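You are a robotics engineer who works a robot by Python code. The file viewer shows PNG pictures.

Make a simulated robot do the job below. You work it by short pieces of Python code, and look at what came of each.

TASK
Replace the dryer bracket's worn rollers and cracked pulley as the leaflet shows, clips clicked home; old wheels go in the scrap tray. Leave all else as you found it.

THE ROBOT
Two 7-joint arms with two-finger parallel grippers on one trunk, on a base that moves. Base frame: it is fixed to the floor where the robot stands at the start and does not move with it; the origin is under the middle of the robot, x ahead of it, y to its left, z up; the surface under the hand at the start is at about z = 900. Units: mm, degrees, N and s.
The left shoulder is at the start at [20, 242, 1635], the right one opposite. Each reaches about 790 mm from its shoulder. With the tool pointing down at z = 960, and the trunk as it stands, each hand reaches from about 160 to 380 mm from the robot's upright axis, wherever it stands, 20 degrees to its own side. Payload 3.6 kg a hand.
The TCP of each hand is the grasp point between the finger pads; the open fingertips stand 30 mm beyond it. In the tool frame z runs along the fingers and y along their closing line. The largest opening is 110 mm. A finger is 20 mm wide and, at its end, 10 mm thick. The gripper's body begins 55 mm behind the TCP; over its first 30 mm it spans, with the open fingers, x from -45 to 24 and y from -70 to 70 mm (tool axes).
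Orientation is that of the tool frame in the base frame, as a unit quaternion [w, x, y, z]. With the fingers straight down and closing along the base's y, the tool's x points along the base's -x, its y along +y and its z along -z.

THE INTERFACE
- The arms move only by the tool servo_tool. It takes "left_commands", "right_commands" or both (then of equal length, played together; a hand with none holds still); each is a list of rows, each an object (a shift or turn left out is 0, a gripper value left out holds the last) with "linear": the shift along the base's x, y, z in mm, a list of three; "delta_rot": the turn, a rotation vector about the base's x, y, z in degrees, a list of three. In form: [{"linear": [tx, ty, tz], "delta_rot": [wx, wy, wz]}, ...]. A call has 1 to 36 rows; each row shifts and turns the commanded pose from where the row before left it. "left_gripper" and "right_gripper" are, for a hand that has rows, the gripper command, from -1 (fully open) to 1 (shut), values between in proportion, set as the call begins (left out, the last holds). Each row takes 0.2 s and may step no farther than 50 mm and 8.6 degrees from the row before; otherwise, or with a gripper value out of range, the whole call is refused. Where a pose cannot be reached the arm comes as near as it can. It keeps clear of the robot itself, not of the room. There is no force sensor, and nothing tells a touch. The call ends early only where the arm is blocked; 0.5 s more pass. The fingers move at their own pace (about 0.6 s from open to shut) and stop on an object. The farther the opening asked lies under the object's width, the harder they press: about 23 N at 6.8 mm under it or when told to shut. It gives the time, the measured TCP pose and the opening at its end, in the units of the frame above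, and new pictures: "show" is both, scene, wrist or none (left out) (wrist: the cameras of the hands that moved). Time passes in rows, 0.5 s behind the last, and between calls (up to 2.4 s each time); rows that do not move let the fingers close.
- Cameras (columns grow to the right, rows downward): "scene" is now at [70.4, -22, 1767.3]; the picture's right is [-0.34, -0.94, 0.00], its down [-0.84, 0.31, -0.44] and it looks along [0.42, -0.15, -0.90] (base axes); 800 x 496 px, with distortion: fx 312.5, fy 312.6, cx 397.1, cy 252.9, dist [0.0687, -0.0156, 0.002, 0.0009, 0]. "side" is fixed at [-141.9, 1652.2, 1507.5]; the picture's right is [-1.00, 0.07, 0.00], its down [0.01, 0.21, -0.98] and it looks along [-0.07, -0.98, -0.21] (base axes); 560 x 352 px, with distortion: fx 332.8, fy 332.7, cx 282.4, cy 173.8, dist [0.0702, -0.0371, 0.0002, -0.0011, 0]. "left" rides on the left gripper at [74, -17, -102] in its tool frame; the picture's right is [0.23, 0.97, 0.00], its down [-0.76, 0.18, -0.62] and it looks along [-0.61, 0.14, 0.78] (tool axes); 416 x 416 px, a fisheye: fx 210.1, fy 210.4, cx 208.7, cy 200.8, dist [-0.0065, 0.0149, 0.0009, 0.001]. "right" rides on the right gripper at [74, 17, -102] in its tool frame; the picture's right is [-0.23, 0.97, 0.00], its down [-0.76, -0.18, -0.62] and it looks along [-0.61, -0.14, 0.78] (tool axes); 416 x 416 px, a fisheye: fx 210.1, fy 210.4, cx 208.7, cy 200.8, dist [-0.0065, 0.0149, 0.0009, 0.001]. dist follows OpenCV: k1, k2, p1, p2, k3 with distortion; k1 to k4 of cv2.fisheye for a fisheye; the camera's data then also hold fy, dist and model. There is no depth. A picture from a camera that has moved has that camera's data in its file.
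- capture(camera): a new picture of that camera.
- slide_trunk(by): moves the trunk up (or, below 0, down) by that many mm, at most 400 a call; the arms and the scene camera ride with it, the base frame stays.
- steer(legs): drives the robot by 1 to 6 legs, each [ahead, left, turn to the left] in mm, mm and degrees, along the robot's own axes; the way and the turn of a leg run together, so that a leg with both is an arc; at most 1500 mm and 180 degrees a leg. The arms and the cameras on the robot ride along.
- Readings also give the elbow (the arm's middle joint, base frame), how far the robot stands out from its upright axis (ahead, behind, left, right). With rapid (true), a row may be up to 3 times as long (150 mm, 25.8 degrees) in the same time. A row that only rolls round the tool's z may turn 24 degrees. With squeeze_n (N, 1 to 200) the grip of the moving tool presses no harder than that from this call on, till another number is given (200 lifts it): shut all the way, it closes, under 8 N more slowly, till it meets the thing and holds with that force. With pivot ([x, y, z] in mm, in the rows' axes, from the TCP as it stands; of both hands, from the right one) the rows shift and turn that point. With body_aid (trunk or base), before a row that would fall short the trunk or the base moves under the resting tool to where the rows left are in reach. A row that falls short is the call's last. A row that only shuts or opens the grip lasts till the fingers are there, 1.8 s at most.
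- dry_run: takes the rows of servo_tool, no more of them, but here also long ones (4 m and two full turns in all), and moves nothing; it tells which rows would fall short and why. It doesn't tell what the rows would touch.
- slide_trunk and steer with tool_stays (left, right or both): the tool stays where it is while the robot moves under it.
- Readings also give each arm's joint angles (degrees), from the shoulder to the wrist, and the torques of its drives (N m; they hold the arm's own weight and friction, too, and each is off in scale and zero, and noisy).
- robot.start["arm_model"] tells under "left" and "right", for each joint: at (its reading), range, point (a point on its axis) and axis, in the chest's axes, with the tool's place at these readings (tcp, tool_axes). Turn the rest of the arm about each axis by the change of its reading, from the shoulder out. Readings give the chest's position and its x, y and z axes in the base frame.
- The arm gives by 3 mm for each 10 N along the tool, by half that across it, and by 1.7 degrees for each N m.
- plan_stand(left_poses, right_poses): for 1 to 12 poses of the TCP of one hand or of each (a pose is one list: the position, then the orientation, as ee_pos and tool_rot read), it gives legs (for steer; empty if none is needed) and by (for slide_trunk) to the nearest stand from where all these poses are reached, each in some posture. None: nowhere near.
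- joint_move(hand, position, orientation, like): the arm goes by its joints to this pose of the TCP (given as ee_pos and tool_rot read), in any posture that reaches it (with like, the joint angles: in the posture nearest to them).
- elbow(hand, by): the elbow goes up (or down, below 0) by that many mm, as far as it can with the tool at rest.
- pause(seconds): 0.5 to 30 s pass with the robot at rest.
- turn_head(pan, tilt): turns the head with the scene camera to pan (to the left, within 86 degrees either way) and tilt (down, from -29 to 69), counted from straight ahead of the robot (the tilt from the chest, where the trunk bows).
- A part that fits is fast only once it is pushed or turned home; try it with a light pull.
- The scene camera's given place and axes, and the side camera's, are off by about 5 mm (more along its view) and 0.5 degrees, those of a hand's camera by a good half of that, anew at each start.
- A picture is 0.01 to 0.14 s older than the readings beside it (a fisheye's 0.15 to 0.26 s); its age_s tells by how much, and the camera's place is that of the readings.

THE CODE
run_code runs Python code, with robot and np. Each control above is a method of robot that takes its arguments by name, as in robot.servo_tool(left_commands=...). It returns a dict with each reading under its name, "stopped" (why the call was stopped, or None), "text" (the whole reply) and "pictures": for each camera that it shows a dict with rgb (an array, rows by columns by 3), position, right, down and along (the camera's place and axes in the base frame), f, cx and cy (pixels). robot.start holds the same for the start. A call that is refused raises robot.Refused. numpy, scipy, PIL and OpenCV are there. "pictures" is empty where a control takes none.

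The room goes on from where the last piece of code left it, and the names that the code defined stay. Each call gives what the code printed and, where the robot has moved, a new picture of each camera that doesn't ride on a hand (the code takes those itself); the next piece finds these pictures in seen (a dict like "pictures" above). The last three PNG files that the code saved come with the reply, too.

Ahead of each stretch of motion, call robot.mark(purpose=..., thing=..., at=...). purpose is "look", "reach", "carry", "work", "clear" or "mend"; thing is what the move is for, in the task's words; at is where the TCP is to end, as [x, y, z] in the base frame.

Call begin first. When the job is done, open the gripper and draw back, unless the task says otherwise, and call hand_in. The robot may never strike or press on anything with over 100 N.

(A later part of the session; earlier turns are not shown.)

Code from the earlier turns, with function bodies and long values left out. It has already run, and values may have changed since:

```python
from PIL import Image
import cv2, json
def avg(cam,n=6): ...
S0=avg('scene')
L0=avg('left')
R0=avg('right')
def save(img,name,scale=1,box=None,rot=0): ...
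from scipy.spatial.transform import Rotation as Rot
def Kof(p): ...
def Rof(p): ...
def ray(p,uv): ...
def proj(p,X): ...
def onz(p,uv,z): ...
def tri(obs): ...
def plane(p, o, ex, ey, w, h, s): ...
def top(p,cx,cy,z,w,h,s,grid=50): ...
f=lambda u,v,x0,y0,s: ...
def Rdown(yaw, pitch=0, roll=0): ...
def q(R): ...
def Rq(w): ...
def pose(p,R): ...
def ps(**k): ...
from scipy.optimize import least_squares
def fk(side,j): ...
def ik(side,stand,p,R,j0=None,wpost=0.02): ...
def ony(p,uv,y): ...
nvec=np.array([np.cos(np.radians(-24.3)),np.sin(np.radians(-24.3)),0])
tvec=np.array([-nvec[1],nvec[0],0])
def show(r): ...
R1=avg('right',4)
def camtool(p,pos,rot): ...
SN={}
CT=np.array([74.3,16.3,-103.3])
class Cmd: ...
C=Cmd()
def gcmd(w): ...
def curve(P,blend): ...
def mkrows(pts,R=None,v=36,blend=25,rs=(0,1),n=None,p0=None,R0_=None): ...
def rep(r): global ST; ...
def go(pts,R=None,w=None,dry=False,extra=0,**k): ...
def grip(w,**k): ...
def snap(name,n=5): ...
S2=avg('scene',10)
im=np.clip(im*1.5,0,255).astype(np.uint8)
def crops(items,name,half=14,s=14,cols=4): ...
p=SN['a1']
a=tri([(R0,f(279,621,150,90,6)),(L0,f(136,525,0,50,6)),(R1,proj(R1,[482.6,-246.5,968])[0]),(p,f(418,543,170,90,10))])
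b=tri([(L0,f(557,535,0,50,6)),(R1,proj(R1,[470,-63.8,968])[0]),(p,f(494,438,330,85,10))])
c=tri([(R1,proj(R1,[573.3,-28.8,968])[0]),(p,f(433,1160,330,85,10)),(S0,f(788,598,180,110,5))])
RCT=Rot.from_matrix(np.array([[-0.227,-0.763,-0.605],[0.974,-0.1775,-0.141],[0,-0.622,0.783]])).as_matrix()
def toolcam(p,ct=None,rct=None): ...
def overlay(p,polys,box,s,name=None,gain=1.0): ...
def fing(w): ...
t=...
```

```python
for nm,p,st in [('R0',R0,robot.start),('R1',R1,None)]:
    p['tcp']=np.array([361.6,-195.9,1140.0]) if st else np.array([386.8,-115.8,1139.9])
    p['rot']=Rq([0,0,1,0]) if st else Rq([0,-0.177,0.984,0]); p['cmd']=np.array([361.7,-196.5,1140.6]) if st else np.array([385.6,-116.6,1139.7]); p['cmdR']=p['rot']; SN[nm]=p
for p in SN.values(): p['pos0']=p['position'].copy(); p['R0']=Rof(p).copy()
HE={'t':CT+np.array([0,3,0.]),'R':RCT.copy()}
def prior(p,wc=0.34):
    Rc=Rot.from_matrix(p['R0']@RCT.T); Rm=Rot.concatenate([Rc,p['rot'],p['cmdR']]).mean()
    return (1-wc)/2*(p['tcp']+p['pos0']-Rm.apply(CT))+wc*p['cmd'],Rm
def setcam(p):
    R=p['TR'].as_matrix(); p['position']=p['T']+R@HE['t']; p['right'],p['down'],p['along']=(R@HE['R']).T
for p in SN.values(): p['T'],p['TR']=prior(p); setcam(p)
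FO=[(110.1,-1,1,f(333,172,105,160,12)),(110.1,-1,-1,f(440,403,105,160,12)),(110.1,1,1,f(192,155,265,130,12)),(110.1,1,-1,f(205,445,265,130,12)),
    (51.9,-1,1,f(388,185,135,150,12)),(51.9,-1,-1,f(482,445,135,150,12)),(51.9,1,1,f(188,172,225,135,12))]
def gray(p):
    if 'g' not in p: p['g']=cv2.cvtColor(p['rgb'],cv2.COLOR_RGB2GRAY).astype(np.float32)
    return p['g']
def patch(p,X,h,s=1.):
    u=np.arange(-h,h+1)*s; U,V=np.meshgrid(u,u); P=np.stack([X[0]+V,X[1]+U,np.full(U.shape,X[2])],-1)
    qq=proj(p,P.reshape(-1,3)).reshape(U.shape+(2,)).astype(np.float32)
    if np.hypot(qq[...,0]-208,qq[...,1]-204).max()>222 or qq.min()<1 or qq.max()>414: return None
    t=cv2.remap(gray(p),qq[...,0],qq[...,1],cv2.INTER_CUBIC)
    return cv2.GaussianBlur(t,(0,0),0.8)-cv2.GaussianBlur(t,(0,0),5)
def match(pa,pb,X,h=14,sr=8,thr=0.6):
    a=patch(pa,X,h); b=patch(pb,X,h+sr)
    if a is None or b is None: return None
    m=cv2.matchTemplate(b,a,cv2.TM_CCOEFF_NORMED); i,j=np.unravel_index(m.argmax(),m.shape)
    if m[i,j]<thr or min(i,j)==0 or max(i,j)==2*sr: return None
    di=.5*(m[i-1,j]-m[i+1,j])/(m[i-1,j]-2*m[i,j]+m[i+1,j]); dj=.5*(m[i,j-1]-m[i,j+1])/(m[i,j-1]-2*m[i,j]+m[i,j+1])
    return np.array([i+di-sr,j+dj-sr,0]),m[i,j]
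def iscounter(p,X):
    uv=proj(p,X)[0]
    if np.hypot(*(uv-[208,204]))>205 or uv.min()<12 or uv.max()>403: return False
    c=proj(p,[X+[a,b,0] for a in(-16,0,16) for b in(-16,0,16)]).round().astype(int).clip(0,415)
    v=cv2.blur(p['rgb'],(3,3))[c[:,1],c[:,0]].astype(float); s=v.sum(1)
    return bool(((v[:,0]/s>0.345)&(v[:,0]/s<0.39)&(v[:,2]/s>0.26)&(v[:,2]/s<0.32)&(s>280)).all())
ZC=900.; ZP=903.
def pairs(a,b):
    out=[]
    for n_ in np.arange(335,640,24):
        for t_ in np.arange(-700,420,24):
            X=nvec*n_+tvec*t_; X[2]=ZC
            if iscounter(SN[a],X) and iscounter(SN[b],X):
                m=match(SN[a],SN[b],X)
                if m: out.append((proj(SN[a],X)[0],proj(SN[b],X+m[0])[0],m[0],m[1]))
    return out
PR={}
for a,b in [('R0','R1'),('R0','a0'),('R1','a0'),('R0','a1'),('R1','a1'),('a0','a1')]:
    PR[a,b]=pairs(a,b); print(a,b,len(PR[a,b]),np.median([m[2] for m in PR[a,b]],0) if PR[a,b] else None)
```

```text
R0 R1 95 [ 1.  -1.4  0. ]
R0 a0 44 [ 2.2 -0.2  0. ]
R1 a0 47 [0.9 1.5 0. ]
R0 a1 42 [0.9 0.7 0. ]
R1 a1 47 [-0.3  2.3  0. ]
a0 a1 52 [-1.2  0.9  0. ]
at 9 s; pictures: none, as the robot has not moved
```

```python
LM={'R':np.array([486,-247,961.]),'P':np.array([469.7,-61,967.]),'L':np.array([581,-21,960.])}
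OB=[('R0','R',f(279,621,150,90,6)),('R1','R',f(176,203,106,153,12)),('a0','R',f(186,197,197,129,12)),('a1','R',f(214,170,194,130,12)),
('R1','P',f(178,196,222,158,12)),('a0','P',f(198,194,364,114,12)),('a1','P',f(209,179,362,114,12)),
('R1','L',f(178,194,229,208,12)),('a0','L',f(210,194,357,186,12)),('a1','L',f(214,182,356,186,12))]
FG=np.array([10.,30.,0.])
def BA(names,verbose=True):
    global ZC,FG
    pri={n:prior(SN[n]) for n in names}; lms=list(LM)
    prs={k:(np.array([m[0] for m in v]),np.array([m[1] for m in v])) for k,v in PR.items() if len(v)>3 and k[0] in names and k[1] in names}
    def unpack(x):
        HE['t']=CT+x[:3]; HE['R']=Rot.from_rotvec(np.radians(x[3:6])).as_matrix()@RCT
        for i,n in enumerate(names):
            y=x[10+6*i:16+6*i]; p=SN[n]; p['T']=pri[n][0]+y[:3]; p['TR']=Rot.from_rotvec(np.radians(y[3:]))*pri[n][1]; setcam(p)
        o=10+6*len(names)
        for i,l in enumerate(lms): LM[l]=x[o+3*i:o+3*i+3].copy()
    def res(x):
        unpack(x); r=[x[:3]/3,x[3:6]/0.3,[(x[6]-900)/5,(x[7]-10)/.3,(x[8]-30)/.3,x[9]/.2]]
        for i,n in enumerate(names):
            y=x[10+6*i:16+6*i]; r+=[y[:3]/0.5,y[3:]/0.1]
        tc=toolcam(R0,HE['t'],HE['R'])
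        for w,sy,sx,uv in FO: r.append((proj(tc,[sx*x[7],sy*(w/2+x[9]),x[8]])[0]-uv)/0.5)
        for (a,b),(ua,ub) in prs.items():
            d=(onz(SN[a],ua,x[6])-onz(SN[b],ub,x[6]))[:,:2].ravel()/0.5; r.append(d/np.sqrt(np.sqrt(1+d*d/2))*min(1,np.sqrt(30/len(ua))))
        for n,l,uv in OB:
            if n in names: r.append((proj(SN[n],LM[l])[0]-uv)/0.35)
        return np.concatenate(r)
    x0=np.r_[HE['t']-CT,np.degrees(Rot.from_matrix(HE['R']@RCT.T).as_rotvec()),ZC,FG,np.zeros(6*len(names)),np.concatenate([LM[l] for l in lms])]
    s=least_squares(res,x0); r=res(s.x); ZC=s.x[6]; FG=s.x[7:10]; sd=np.sqrt(np.diag(np.linalg.pinv(s.jac.T@s.jac)))
    if verbose:
        with np.printoptions(precision=2):
            print('rms',np.sqrt(np.mean(r**2)),'HE',HE['t'],s.x[3:6],'sd',sd[:7],'ZC',ZC,'FG',FG)
            for i,n in enumerate(names): print(' ',n,SN[n]['T'],'-cmd',SN[n]['T']-SN[n]['cmd'],np.degrees((SN[n]['TR']*SN[n]['cmdR'].inv()).as_rotvec()))
            o=10+6*len(names)
            for i,l in enumerate(lms): print(' ',l,LM[l],sd[o+3*i:o+3*i+3])
            tc=toolcam(R0,HE['t'],HE['R']); print('finger res',np.array([proj(tc,[sx*FG[0],sy*(w/2+FG[2]),FG[1]])[0]-uv for w,sy,sx,uv in FO]).ravel())
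            print('lm res',np.array([proj(SN[n],LM[l])[0]-uv for n,l,uv in OB if n in names]).ravel())
BA(['R0','R1','a0','a1'])
def circ(c,r,z=None,n=48):
    a=np.linspace(0,2*np.pi,n+1); return np.c_[c[0]+r*np.cos(a),c[1]+r*np.sin(a),np.full(n+1,c[2] if z is None else z)]
def trig(c,r,z,a0):
    a=np.radians(a0+np.array([0,120,240,360])); return np.c_[c[0]+r*np.cos(a),c[1]+r*np.sin(a),np.full(4,z)]
def boxat(p,X,half): 
    uv=proj(p,X)[0]; u,v=int(round(uv[0])),int(round(uv[1])); return np.array([u-half,v-half,u+half,v+half])
def stack(c,a0=157):
    return [([c],(255,0,255)),(trig(c,19,c[2]-1,a0),(255,255,0)),(trig(c,19,c[2]-7,a0),(0,255,255)),(circ(c,15,c[2]-10),(255,255,255)),(circ(c,24,c[2]-19),(255,128,0))]
t=[overlay(SN[n],stack(LM[l]),boxat(SN[n],LM[l]-[0,0,12],h),500/(2*h),gain=1.3) for n,l,h in [('a1','R',35),('a1','P',30),('a1','L',25),('R1','R',25),('R1','P',25),('R1','L',25)]]
Image.fromarray(np.vstack([np.hstack(t[:3]),np.hstack(t[3:])])).save('c.png')
```

```text
rms 0.2291334943582294 HE [  72.77   18.42 -100.71] [-0.17 -0.26 -0.18] sd [0.47 0.34 0.72 0.1  0.13 0.13 1.19] ZC 896.4602869248937 FG [ 9.74 29.96  0.22]
  R0 [ 362.1  -196.23 1140.13] -cmd [ 0.4   0.27 -0.47] [-0.04 -0.05  0.03]
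  R1 [ 386.02 -115.87 1139.88] -cmd [0.42 0.73 0.18] [ 0.02  0.02 -0.01]
  a0 [ 481.17 -247.97 1044.65] -cmd [-0.83  0.03 -0.35] [-0.26 -0.   -0.04]
  a1 [ 482.01 -247.75 1045.21] -cmd [0.01 0.25 0.21] [ 0.01 -0.12 -0.02]
  R [ 485.53 -243.29  963.2 ] [0.93 0.45 1.69]
  P [469.31 -59.88 968.7 ] [0.83 0.86 1.32]
  L [575.8  -23.02 965.19] [1.39 1.22 1.47]
finger res [-0.59 -0.38  0.33  0.44 -0.05  0.05  0.11 -0.22  0.09 -0.26  0.58 -0.2
 -0.46  0.53]
lm res [-0.03 -0.    0.07  0.15  0.03 -0.09 -0.07  0.01 -0.02 -0.13 -0.04  0.08
  0.07  0.01 -0.01  0.12  0.04  0.1  -0.05 -0.19]
at 9 s; pictures: c.png
```

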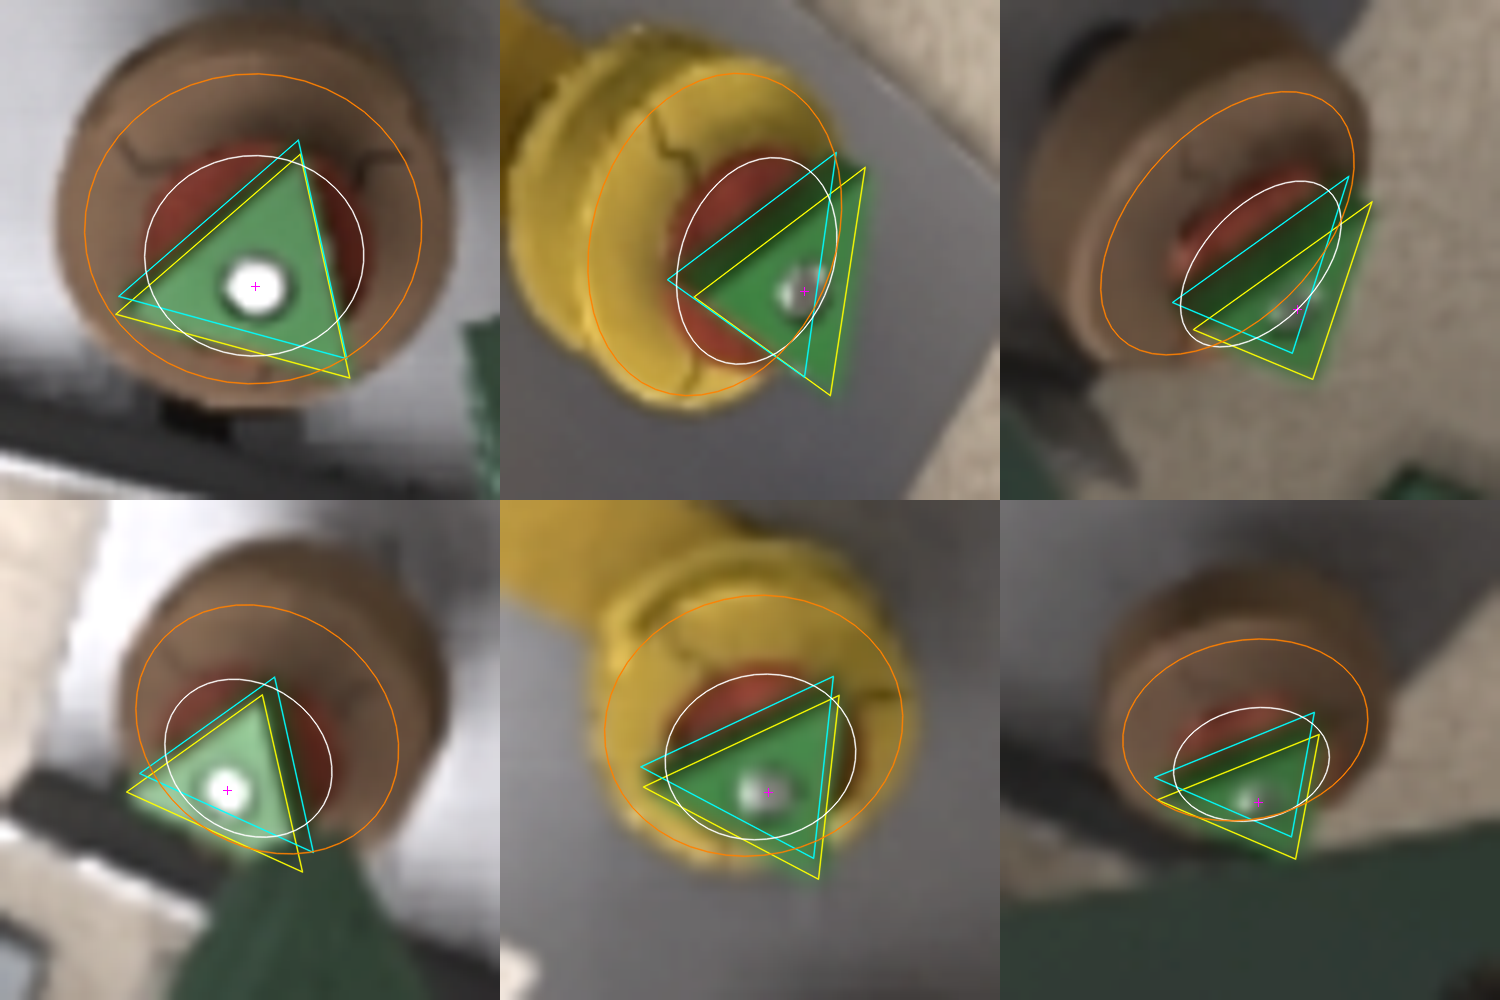

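```python
def dry1(p,R):
    rv=np.degrees((R*C.R.inv()).as_rotvec())
    return robot.dry_run(right_commands=[{'linear':[float(x) for x in np.array(p)-C.p],'delta_rot':[float(x) for x in rv]}])['text']
for nm,p,y,pt in [('Rr',[486,-248,986],7,0),('Pu',[470,-65,991],7,0),('Lr',[576,-28,986],7,0),('Lrw',[576,-23,955],-23,0),('park',[400,-380,927],7,0),('npul',[601,-464,940],-23,0),('nB',[510,-598,940],-23,0),('nA',[613,-599,940],-23,0),('nA15',[613,-599,940],-23,15),('nA25',[613,-599,935],-23,25),('tray',[110,-780,945],-70,0)]:
    print(nm,dry1(p,Rdown(y,pt)))
```

```text
Rr every row is in reach
Pu every row is in reach
Lr right hand would fall short: row 1 (row 1: the arm is stretched; short by 10.0 mm and 0.0 degrees; the last pose is in reach with the trunk moved by -150.0 mm; with body_aid the robot looks for a place from which the rows are in reach)
Lrw right hand would fall short: row 1 (row 1: the arm is stretched; short by 30.0 mm and 3.0 degrees; the last pose is in reach with the trunk moved by -150.0 mm; with body_aid the robot looks for a place from which the rows are in reach)
park every row is in reach
npul right hand would fall short: row 1 (row 1: the arm is stretched; short by 37.0 mm and 4.0 degrees; the last pose is in reach with the trunk moved by -150.0 mm; with body_aid the robot looks for a place from which the rows are in reach)
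nB right hand would fall short: row 1 (row 1: the arm is stretched; short by 18.0 mm and 2.0 degrees; the last pose is in reach with the trunk moved by -150.0 mm; with body_aid the robot looks for a place from which the rows are in reach)
nA right hand would fall short: row 1 (row 1: the arm is stretched; short by 119.0 mm and 10.0 degrees; the last pose is in reach with the trunk moved by -250.0 mm; with body_aid the robot looks for a place from which the rows are in reach)
nA15 right hand would fall short: row 1 (row 1: the arm is stretched; short by 73.0 mm and 6.0 degrees; the last pose is in reach with the trunk moved by -100.0 mm; with body_aid the robot looks for a place from which the rows are in reach)
nA25 right hand would fall short: row 1 (row 1: the arm is stretched; short by 45.0 mm and 5.0 degrees; the last pose is in reach with the trunk moved by -150.0 mm; with body_aid the robot looks for a place from which the rows are in reach)
tray every row is in reach
at 9 s; pictures: scene, side
```

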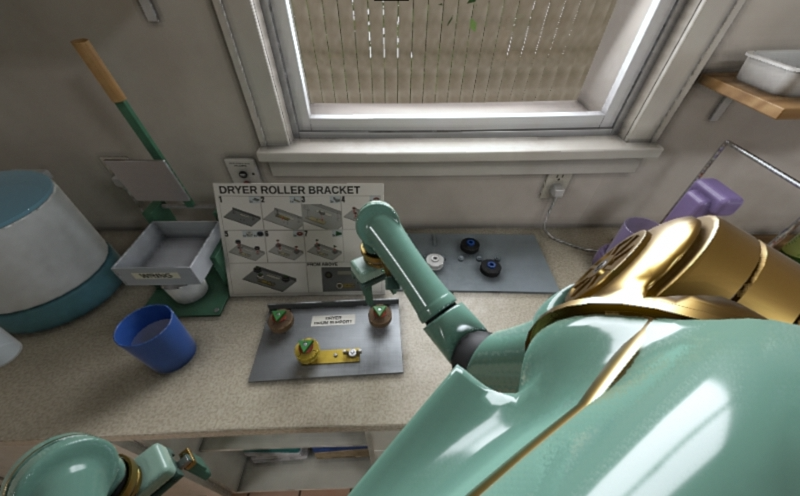

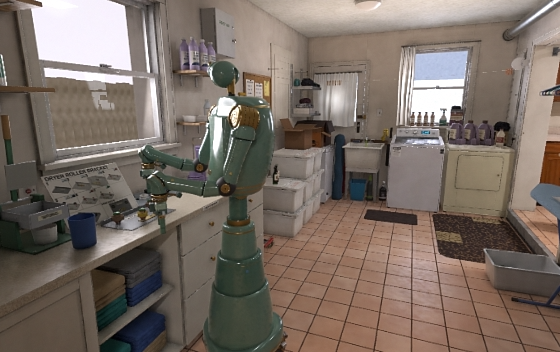

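```python
robot.mark(purpose='reach',thing='clip of the right roller',at=[486,-248,986])
r=robot.elbow(hand='right',by=110); rep(r)
r=robot.slide_trunk(by=-130,tool_stays='right'); rep(r); print(r['text'])
p=snap('a2')
for nm,p_,y,pt in [('Rr',[486,-248,986],7,0),('Pu',[470,-65,991],7,0),('Pu+',[470,-65,1040],7,0),('Lr',[576,-28,986],7,0),('Lrw',[576,-23,955],-23,0),('park',[400,-380,927],7,0),('npul',[601,-464,940],-23,0),('nB',[510,-598,940],-23,0),('nA',[613,-599,940],-23,0),('nA15',[613,-599,940],-23,15),('nA25',[613,-599,935],-23,25),('tray',[110,-780,945],-70,0)]:
    print(nm,dry1(p_,Rdown(y,pt))[:150])
```

```text
t 10.7 stop None pos [481.9, -248.0, 1045.0] cmd [ 482. -248. 1045.] roterr [-0.1 -0.  -0.1] w 51.8 chest [-17.1, -56.0, 1440.9]
   j [27.3, 49.9, -38.6, 95.6, 88.8, -108.0, 76.4] elb [274.5, -449.3, 1259.6] tq [12.13, 7.9, 5.71, 4.14, -0.01, 0.04, -0.03]
t 13.3 stop None pos [481.9, -248.0, 1045.8] cmd [ 482. -248. 1045.] roterr [-0.   0.1  0.1] w 51.8 chest [-1.2, -50.3, 1311.2]
   j [42.4, 61.4, -39.9, 111.2, 114.1, -124.7, 94.9] elb [309.6, -475.1, 1194.3] tq [11.38, 6.76, 6.28, 2.36, -0.13, 0.09, -0.02]
time_s: 13.3
left_ee_pos: [300.3, 198.0, 855.5]
left_tool_rot: [0.0, -0.176, 0.984, 0.0]
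left_gripper_width: 110.0
left_joint angles: [12.3, -3.6, -17.1, 93.9, 46.3, -130.1, 64.4]
left_joint torques: [10.22, -2.85, -0.69, 3.96, -0.07, 0.1, -0.12]
left_elbow: [14.2, 184.9, 1008.1]
right_ee_pos: [481.9, -248.0, 1045.8]
right_tool_rot: [-0.001, -0.062, 0.998, 0.0]
right_gripper_width: 51.8
right_joint angles: [42.4, 61.4, -39.9, 111.2, 114.1, -124.7, 94.9]
right_joint torques: [11.38, 6.76, 6.28, 2.36, -0.13, 0.09, -0.02]
right_elbow: [309.6, -475.1, 1194.3]
trunk travel left (down, up): [-424.0, 339.0]
robot x, y, heading: [-21.2, -57.5, 20.7]
stands out: [456.0, 273.0, 298.0, 584.0]
chest position: [-1.2, -50.3, 1311.2]
chest axes: [[0.9359, 0.3473, -0.0598], [-0.3479, 0.9375, 0.0002], [0.0561, 0.0207, 0.9982]]
head pan, tilt: [-45.9, 44.9]
   snap a2 cam in tool [  75.6   18.2 -101.1] tcp by cam [ 480.3 -246.3 1043.6]
Rr every row is in reach
Pu every row is in reach
Pu+ every row is in reach
Lr every row is in reach
Lrw every row is in reach
park every row is in reach
npul every row is in reach
nB every row is in reach
nA right hand would fall short: row 1 (row 1: the arm is stretched; short by 38.0 mm and 3.0 degrees; the last pose is in reach with the trunk moved by -
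nA15 every row is in reach
nA25 every row is in reach
tray every row is in reach
at 13 s; pictures: scene, side
```

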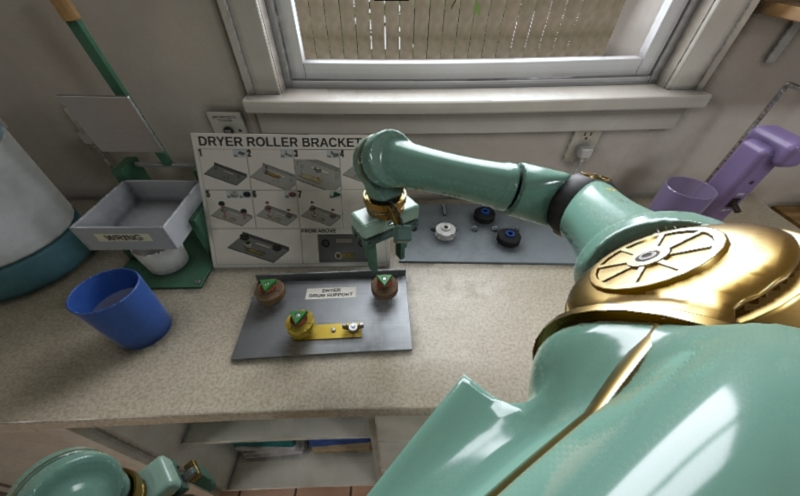

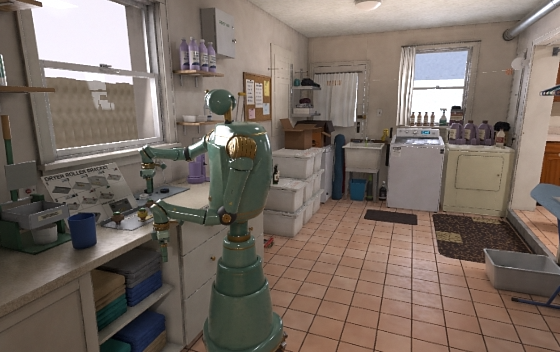

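```python
def addsnap(n,refs):
    p=SN[n]
    if 'pos0' not in p: p['pos0']=p['position'].copy(); p['R0']=Rof(p).copy()
    p['T'],p['TR']=prior(p); setcam(p)
    for a in refs:
        PR[a,n]=pairs(a,n); print('  ',a,n,len(PR[a,n]),np.median([m[2] for m in PR[a,n]],0) if PR[a,n] else None)
addsnap('a2',['R1','a0','a1'])
def yv(yaw): return np.array([-np.sin(np.radians(yaw)),np.cos(np.radians(yaw)),0])
def xv(yaw): return np.array([np.cos(np.radians(yaw)),np.sin(np.radians(yaw)),0])
Z=np.array([0,0,1.])
g=LM['R']-5*yv(7)+Z*23.5
go([g],Rdown(7),w=44,v=20)
p=snap('cR0'); addsnap('cR0',['R1','a1','a2'])
def stack(c,a0=157):
    return [([c],(255,0,255)),(trig(c,20,c[2]-1,a0),(255,255,0)),(trig(c,20,c[2]-9,a0),(0,255,255)),(circ(c,16,c[2]-10),(255,255,255))]
def fingw(p,w=None):
    return [(p['T']+p['TR'].apply(np.array(P,float)),col) for P,col in fing(p['w'] if w is None else w)]
overlay(p,stack(LM['R'])+fingw(p),np.array([150,125,270,225]),11,'c.png',gain=1.3)
save(p['rgb'],'r.png',3)
```

```text
R1 a2 49 [0.  0.1 0. ]
   a0 a2 55 [0.  0.1 0. ]
   a1 a2 54 [0.1 0.1 0. ]
t 14.5 stop None pos [484.3, -248.8, 986.6] cmd [ 486.1 -248.3  986.7] roterr [-0.   0.2  0.1] w 43.4 chest [-1.3, -50.3, 1311.2]
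   j [35.0, 57.7, -39.0, 106.5, 102.3, -116.7, 86.8] elb [297.4, -469.0, 1165.1] tq [11.47, 8.31, 6.25, 3.42, -0.16, 0.02, 0.02]
   snap cR0 cam in tool [  73.4   17.  -103.6] tcp by cam [ 485.1 -248.   986.9]
   R1 cR0 32 [-0.1 -0.   0. ]
   a1 cR0 33 [-0.1 -0.   0. ]
   a2 cR0 32 [-0.2 -0.2  0. ]
at 14 s; pictures: scene, side, c.png, r.png
```

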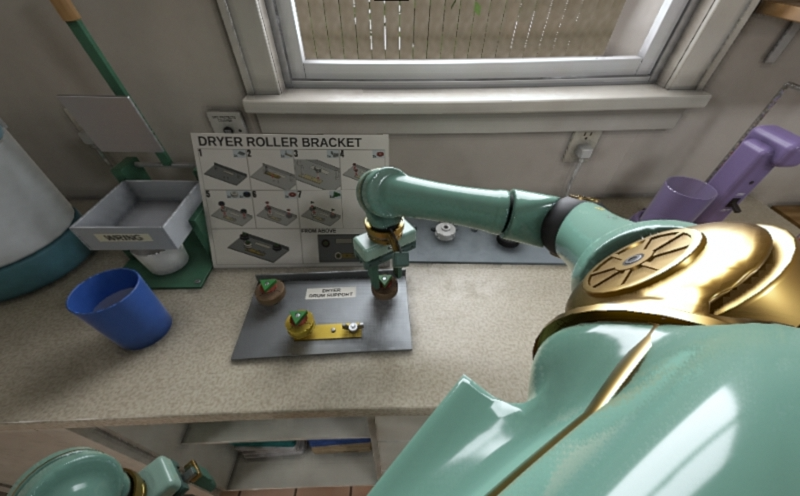

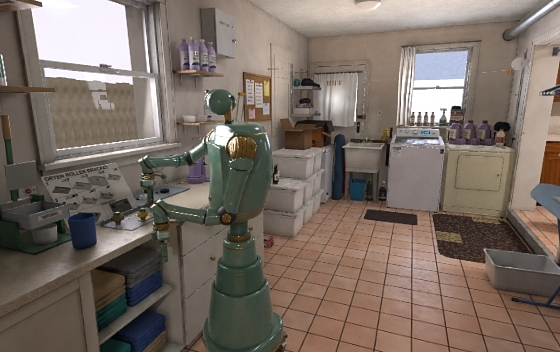

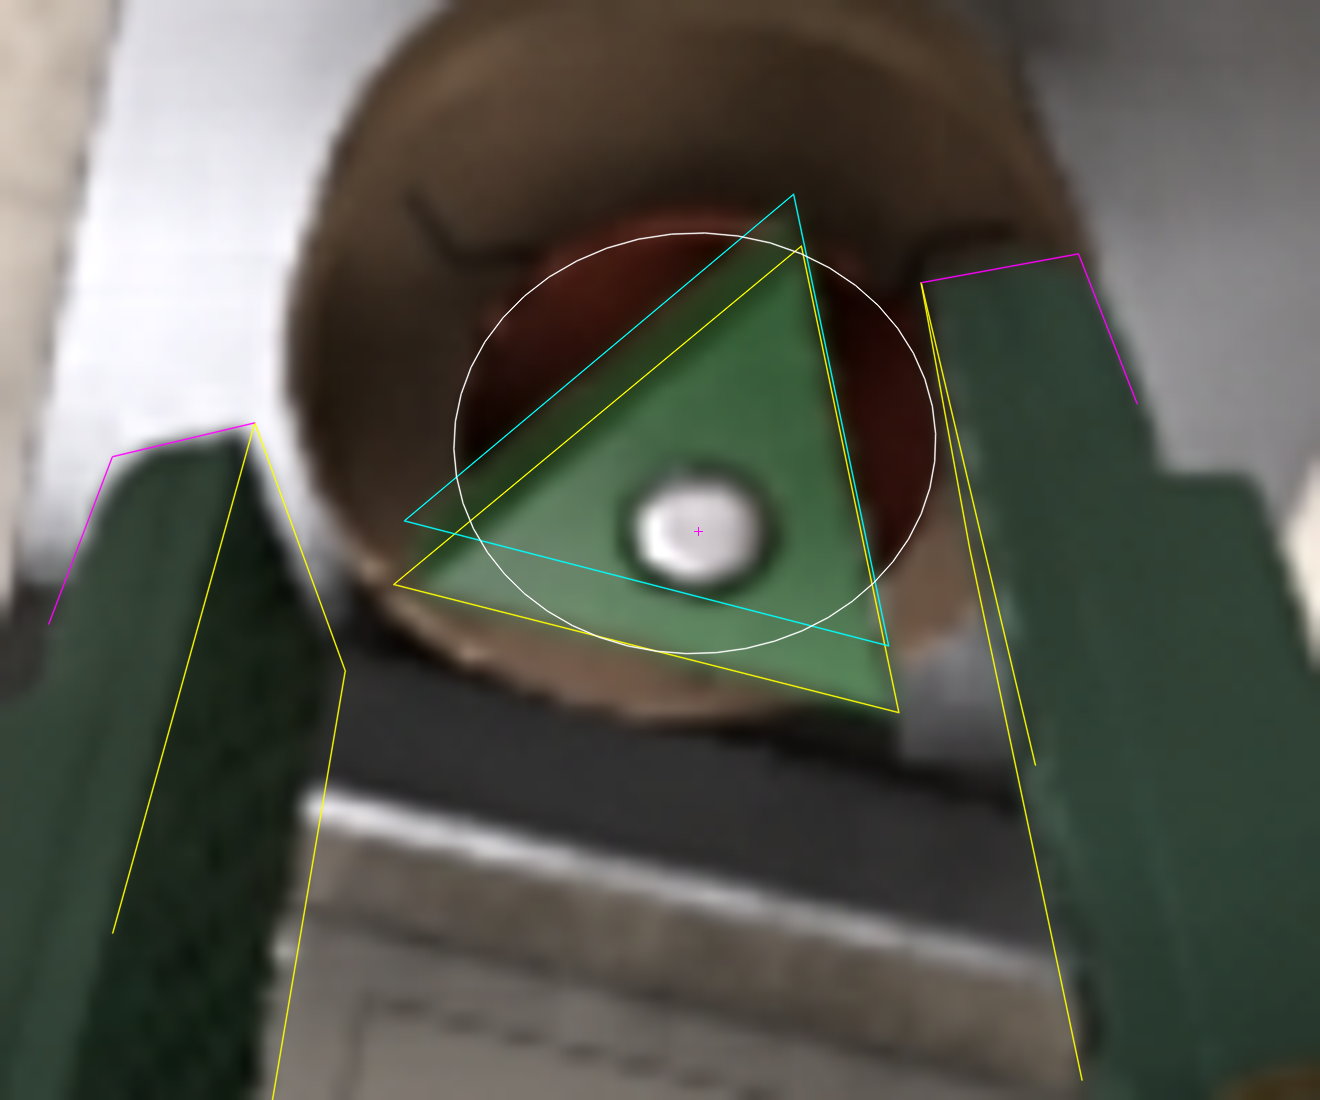

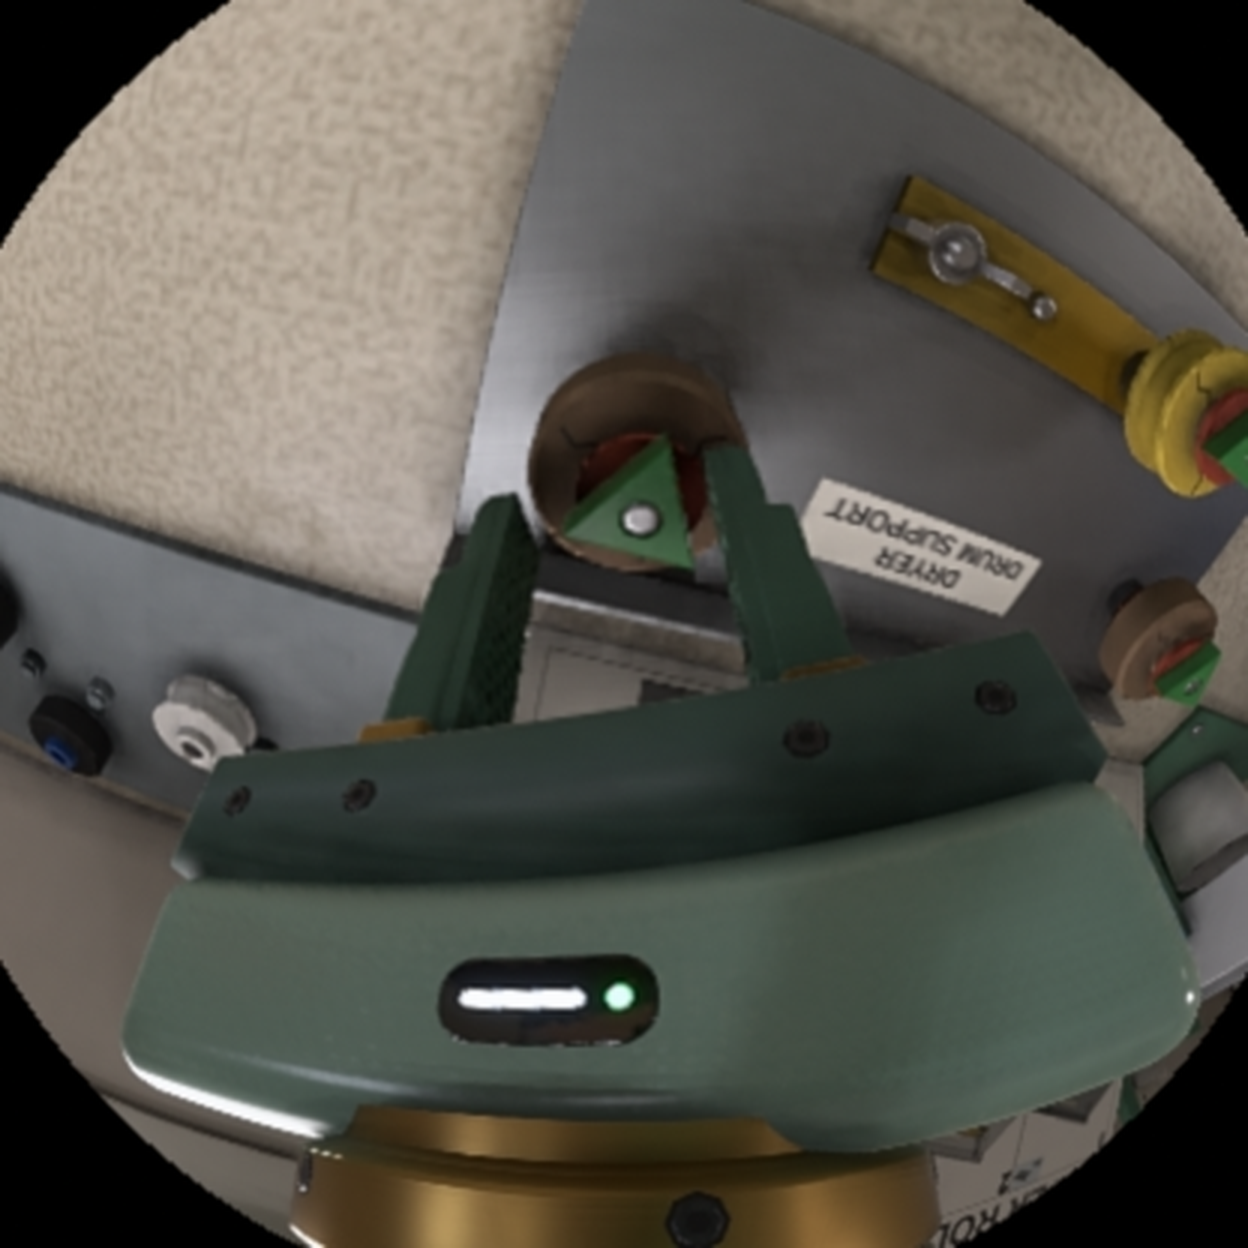

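```python
robot.mark(purpose='work',thing='clip of the right roller',at=[float(x) for x in C.p+Z*10])
grip(0); p=snap('cR1'); addsnap('cR1',['a2'])
t1=overlay(p,stack(LM['R'])+fingw(p),np.array([160,125,270,215]),7,gain=1.3)
go([C.p+Z*10],n=5)
p=snap('cR2'); addsnap('cR2',['a2'])
t2=overlay(p,stack(LM['R'])+fingw(p),np.array([160,125,270,215]),7,gain=1.3)
Image.fromarray(np.hstack([t1,t2])).save('c.png')
```

```text
t 15.1 stop None pos [484.9, -247.7, 989.2] cmd [ 486.1 -248.3  986.7] roterr [ 0.2  0.1 -0. ] w 27.8 chest [-1.5, -50.6, 1311.3]
   j [35.1, 57.7, -38.9, 106.5, 102.4, -116.7, 86.9] elb [299.6, -467.7, 1166.3] tq [11.17, 8.04, 5.08, 2.87, -0.21, -0.23, 0.03]
   snap cR1 cam in tool [  74.5   16.2 -102.1] tcp by cam [ 484.7 -247.8  988. ]
   a2 cR1 33 [ 0.1 -1.6  0. ]
t 16.3 stop None pos [485.4, -248.2, 997.3] cmd [ 486.1 -248.3  996.7] roterr [-0.   0.2 -0. ] w 27.8 chest [-1.3, -50.3, 1311.2]
   j [36.3, 58.2, -39.3, 107.0, 104.0, -117.8, 87.9] elb [300.4, -469.4, 1171.4] tq [12.32, 7.99, 6.13, 3.08, -0.01, -0.06, 0.03]
   snap cR2 cam in tool [  74.    16.2 -100.6] tcp by cam [ 485.7 -248.3  994.6]
   a2 cR2 34 [ 0.6 -1.9  0. ]
at 16 s; pictures: scene, side, c.png
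```

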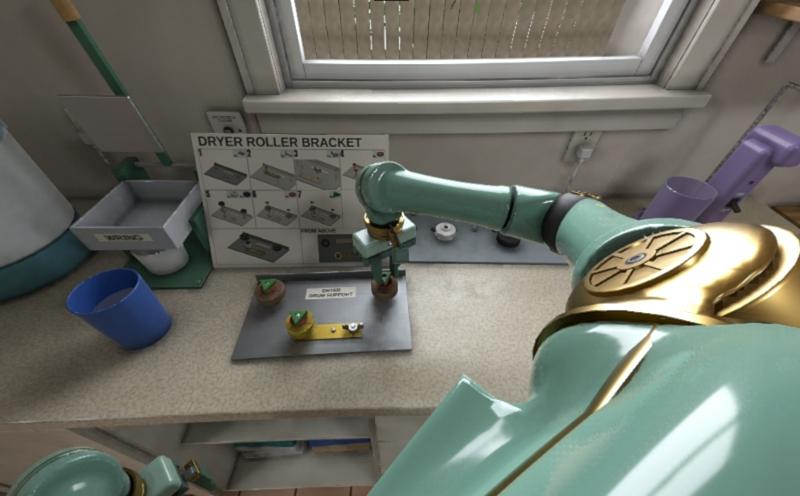

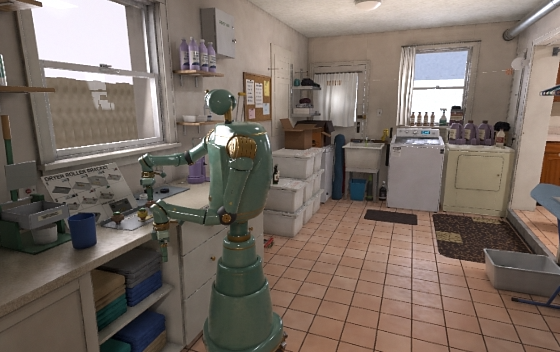

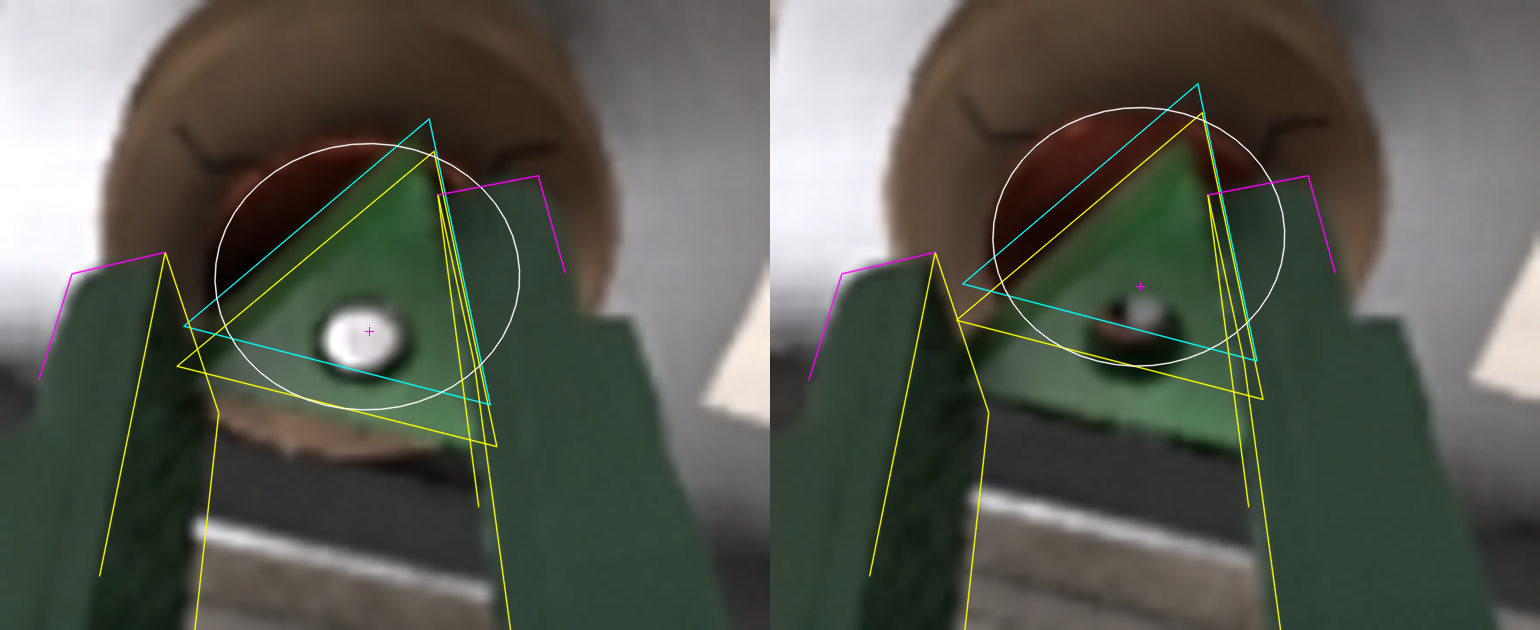

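```python
Image.fromarray(top(SN['a1'],480,-150,900,340,260,4,20)).save('t.png')
```

```text
at 16 s; pictures: t.png
```

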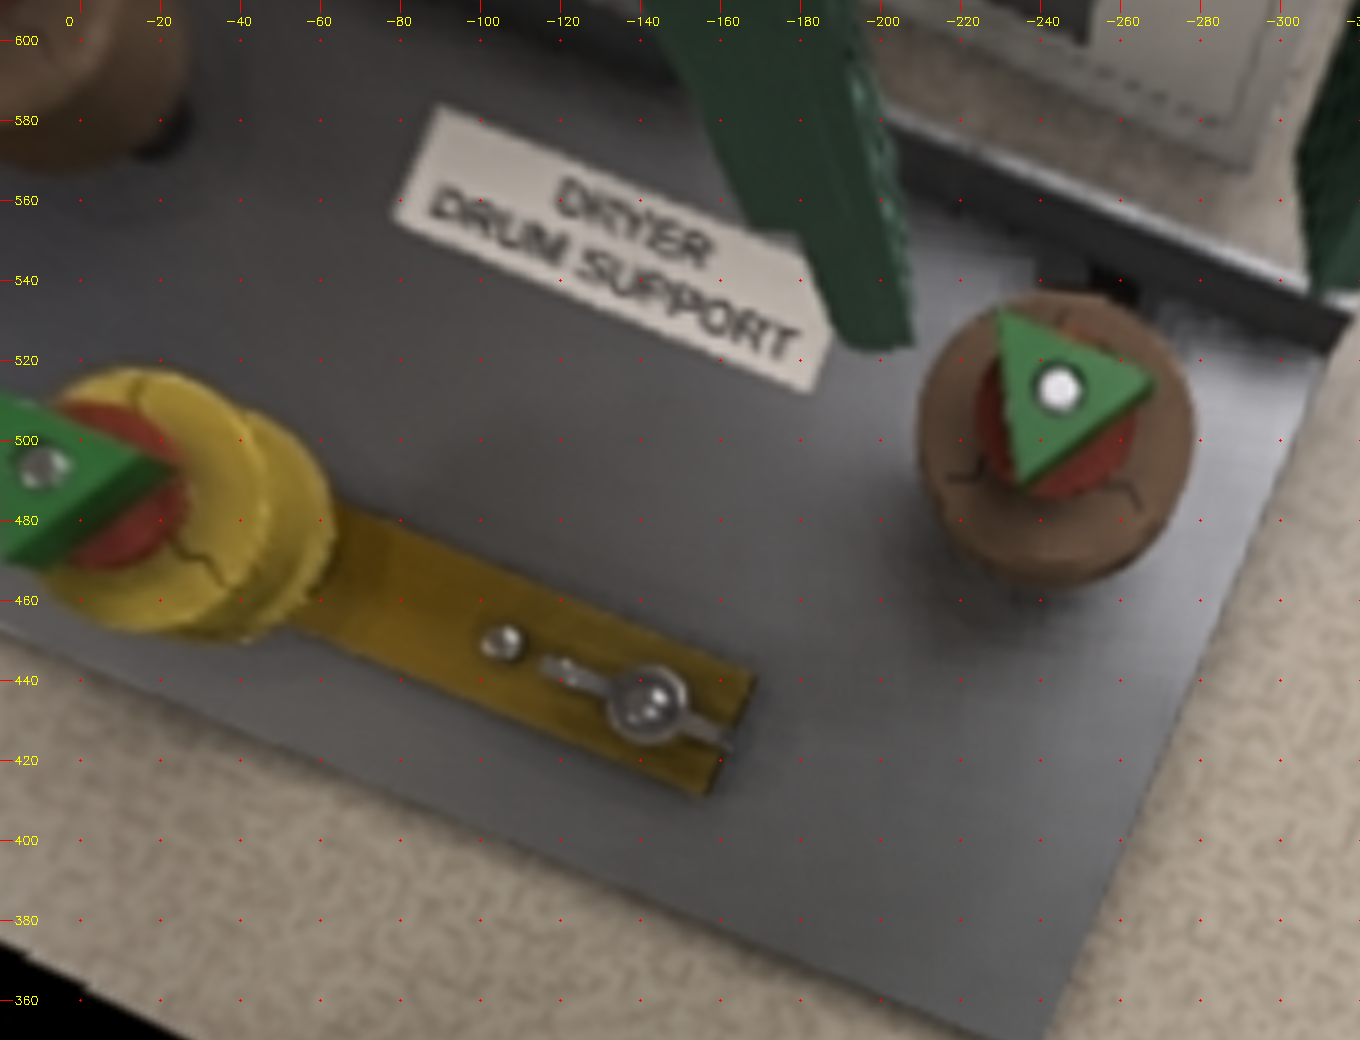

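```python
LAB={'b1':[564,-93,900.],'b2':[551,-120,900.],'b3':[540,-146,900.],'b4':[526,-173,900.]}
for l,X in LAB.items():
    LM[l]=np.array(X); OB.append(('cR0',l,proj(SN['cR0'],X)[0]))
def addlab(n,ref='cR0',thr=0.7):
    o=[]
    for l in LAB:
        m=match(SN[ref],SN[n],LM[l],h=14,sr=7,thr=thr)
        if m: o.append((n,l,proj(SN[n],LM[l]+m[0])[0]))
    return o
for n in ['R0','R1','a0','a1','a2','cR1','cR2']:
    o=addlab(n); OB+=o; print(n,len(o))
OB+=[('cR0','R',f(698,531,150,125,11)),('cR1','R',f(361,338,160,125,7))]
BA(['R0','R1','a0','a1','a2','cR0','cR1','cR2'])
```

```text
R0 4
R1 4
a0 4
a1 4
a2 4
cR1 4
cR2 4
rms 0.21645723158623603 HE [  72.95   18.57 -100.58] [-0.12 -0.34 -0.16] sd [0.44 0.29 0.71 0.08 0.11 0.12 0.94] ZC 897.0348832750711 FG [ 9.75 29.96  0.22]
  R0 [ 362.16 -196.27 1140.2 ] -cmd [ 0.46  0.23 -0.4 ] [-0.05 -0.04  0.03]
  R1 [ 386.12 -115.99 1139.87] -cmd [0.52 0.61 0.17] [-0.02  0.05 -0.01]
  a0 [ 481.22 -248.08 1045.04] -cmd [-0.78 -0.08  0.04] [-0.28  0.01 -0.04]
  a1 [ 482.05 -247.87 1045.61] -cmd [0.05 0.13 0.61] [ 0.   -0.11 -0.02]
  a2 [ 481.42 -248.16 1044.58] -cmd [-0.58 -0.16 -0.42] [-0.04 -0.02  0.04]
  cR0 [ 485.56 -248.47  987.2 ] -cmd [-0.58 -0.22  0.5 ] [-0.06  0.04  0.  ]
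  cR1 [ 485.2  -247.2   988.16] -cmd [-0.94  1.05  1.46] [ 0.22 -0.01 -0.02]
  cR2 [ 485.54 -247.89  995.15] -cmd [-0.6   0.36 -1.55] [ 0.01  0.08 -0.04]
  R [ 485.45 -243.39  964.13] [0.81 0.3  1.43]
  P [469.38 -60.25 969.12] [0.75 0.8  1.18]
  L [575.73 -23.5  965.75] [1.28 1.14 1.35]
  b1 [560.58 -97.09 905.24] [1.01 0.73 1.33]
  b2 [ 547.8  -123.45  905.2 ] [0.96 0.64 1.35]
  b3 [ 536.96 -148.83  905.4 ] [0.92 0.55 1.4 ]
  b4 [ 523.49 -174.91  905.16] [0.89 0.46 1.47]
finger res [-0.59 -0.38  0.35  0.43 -0.03  0.05  0.12 -0.21  0.07 -0.26  0.58 -0.21
 -0.47  0.54]
lm res [-0.02  0.08  0.02  0.23  0.09 -0.04 -0.01  0.05 -0.01 -0.12 -0.04  0.08
  0.06  0.   -0.01  0.14  0.04  0.1  -0.06 -0.2   0.    0.06 -0.06 -0.03
 -0.05 -0.01  0.02  0.01 -0.    0.03  0.03  0.01  0.08  0.01 -0.2  -0.04
  0.03 -0.01 -0.05 -0.03 -0.14  0.    0.18  0.08 -0.11 -0.02  0.15 -0.
  0.17  0.06 -0.17 -0.02  0.07  0.03  0.12  0.03  0.12  0.08 -0.17  0.02
  0.   -0.04 -0.1  -0.01 -0.08  0.03 -0.09  0.1   0.11 -0.01  0.11  0.11
  0.13 -0.05  0.18  0.01 -0.09 -0.03 -0.19 -0.1  -0.22 -0.11  0.17 -0.09
  0.01  0.01 -0.09 -0.15]
at 16 s; pictures: none, as the robot has not moved
```

```python
def stack(c,a0=157):
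    return [([c],(255,0,255)),(trig(c,19,c[2]-1,a0),(255,255,0)),(trig(c,19,c[2]-8,a0)[[0,1]],(0,255,255)),(circ(c,16,c[2]-10.5),(255,255,255)),(circ(c,16,c[2]-13.5),(255,128,0))]
t=[overlay(SN[n],stack(LM[l]),boxat(SN[n],LM[l]-[0,0,8],h),700/(2*h),gain=1.6) for n,l,h in [('a1','P',20),('a1','L',16),('cR0','L',16),('a1','R',22)]]
Image.fromarray(np.vstack([np.hstack(t[:2]),np.hstack(t[2:])])).save('c.png')
t=[overlay(SN[n],[],boxat(SN[n],LM[l]-[0,0,8],h),700/(2*h),gain=1.6) for n,l,h in [('a1','P',20),('a1','L',16),('cR0','L',16),('a1','R',22)]]
Image.fromarray(np.vstack([np.hstack(t[:2]),np.hstack(t[2:])])).save('c2.png')
```

```text
at 16 s; pictures: c.png, c2.png
```

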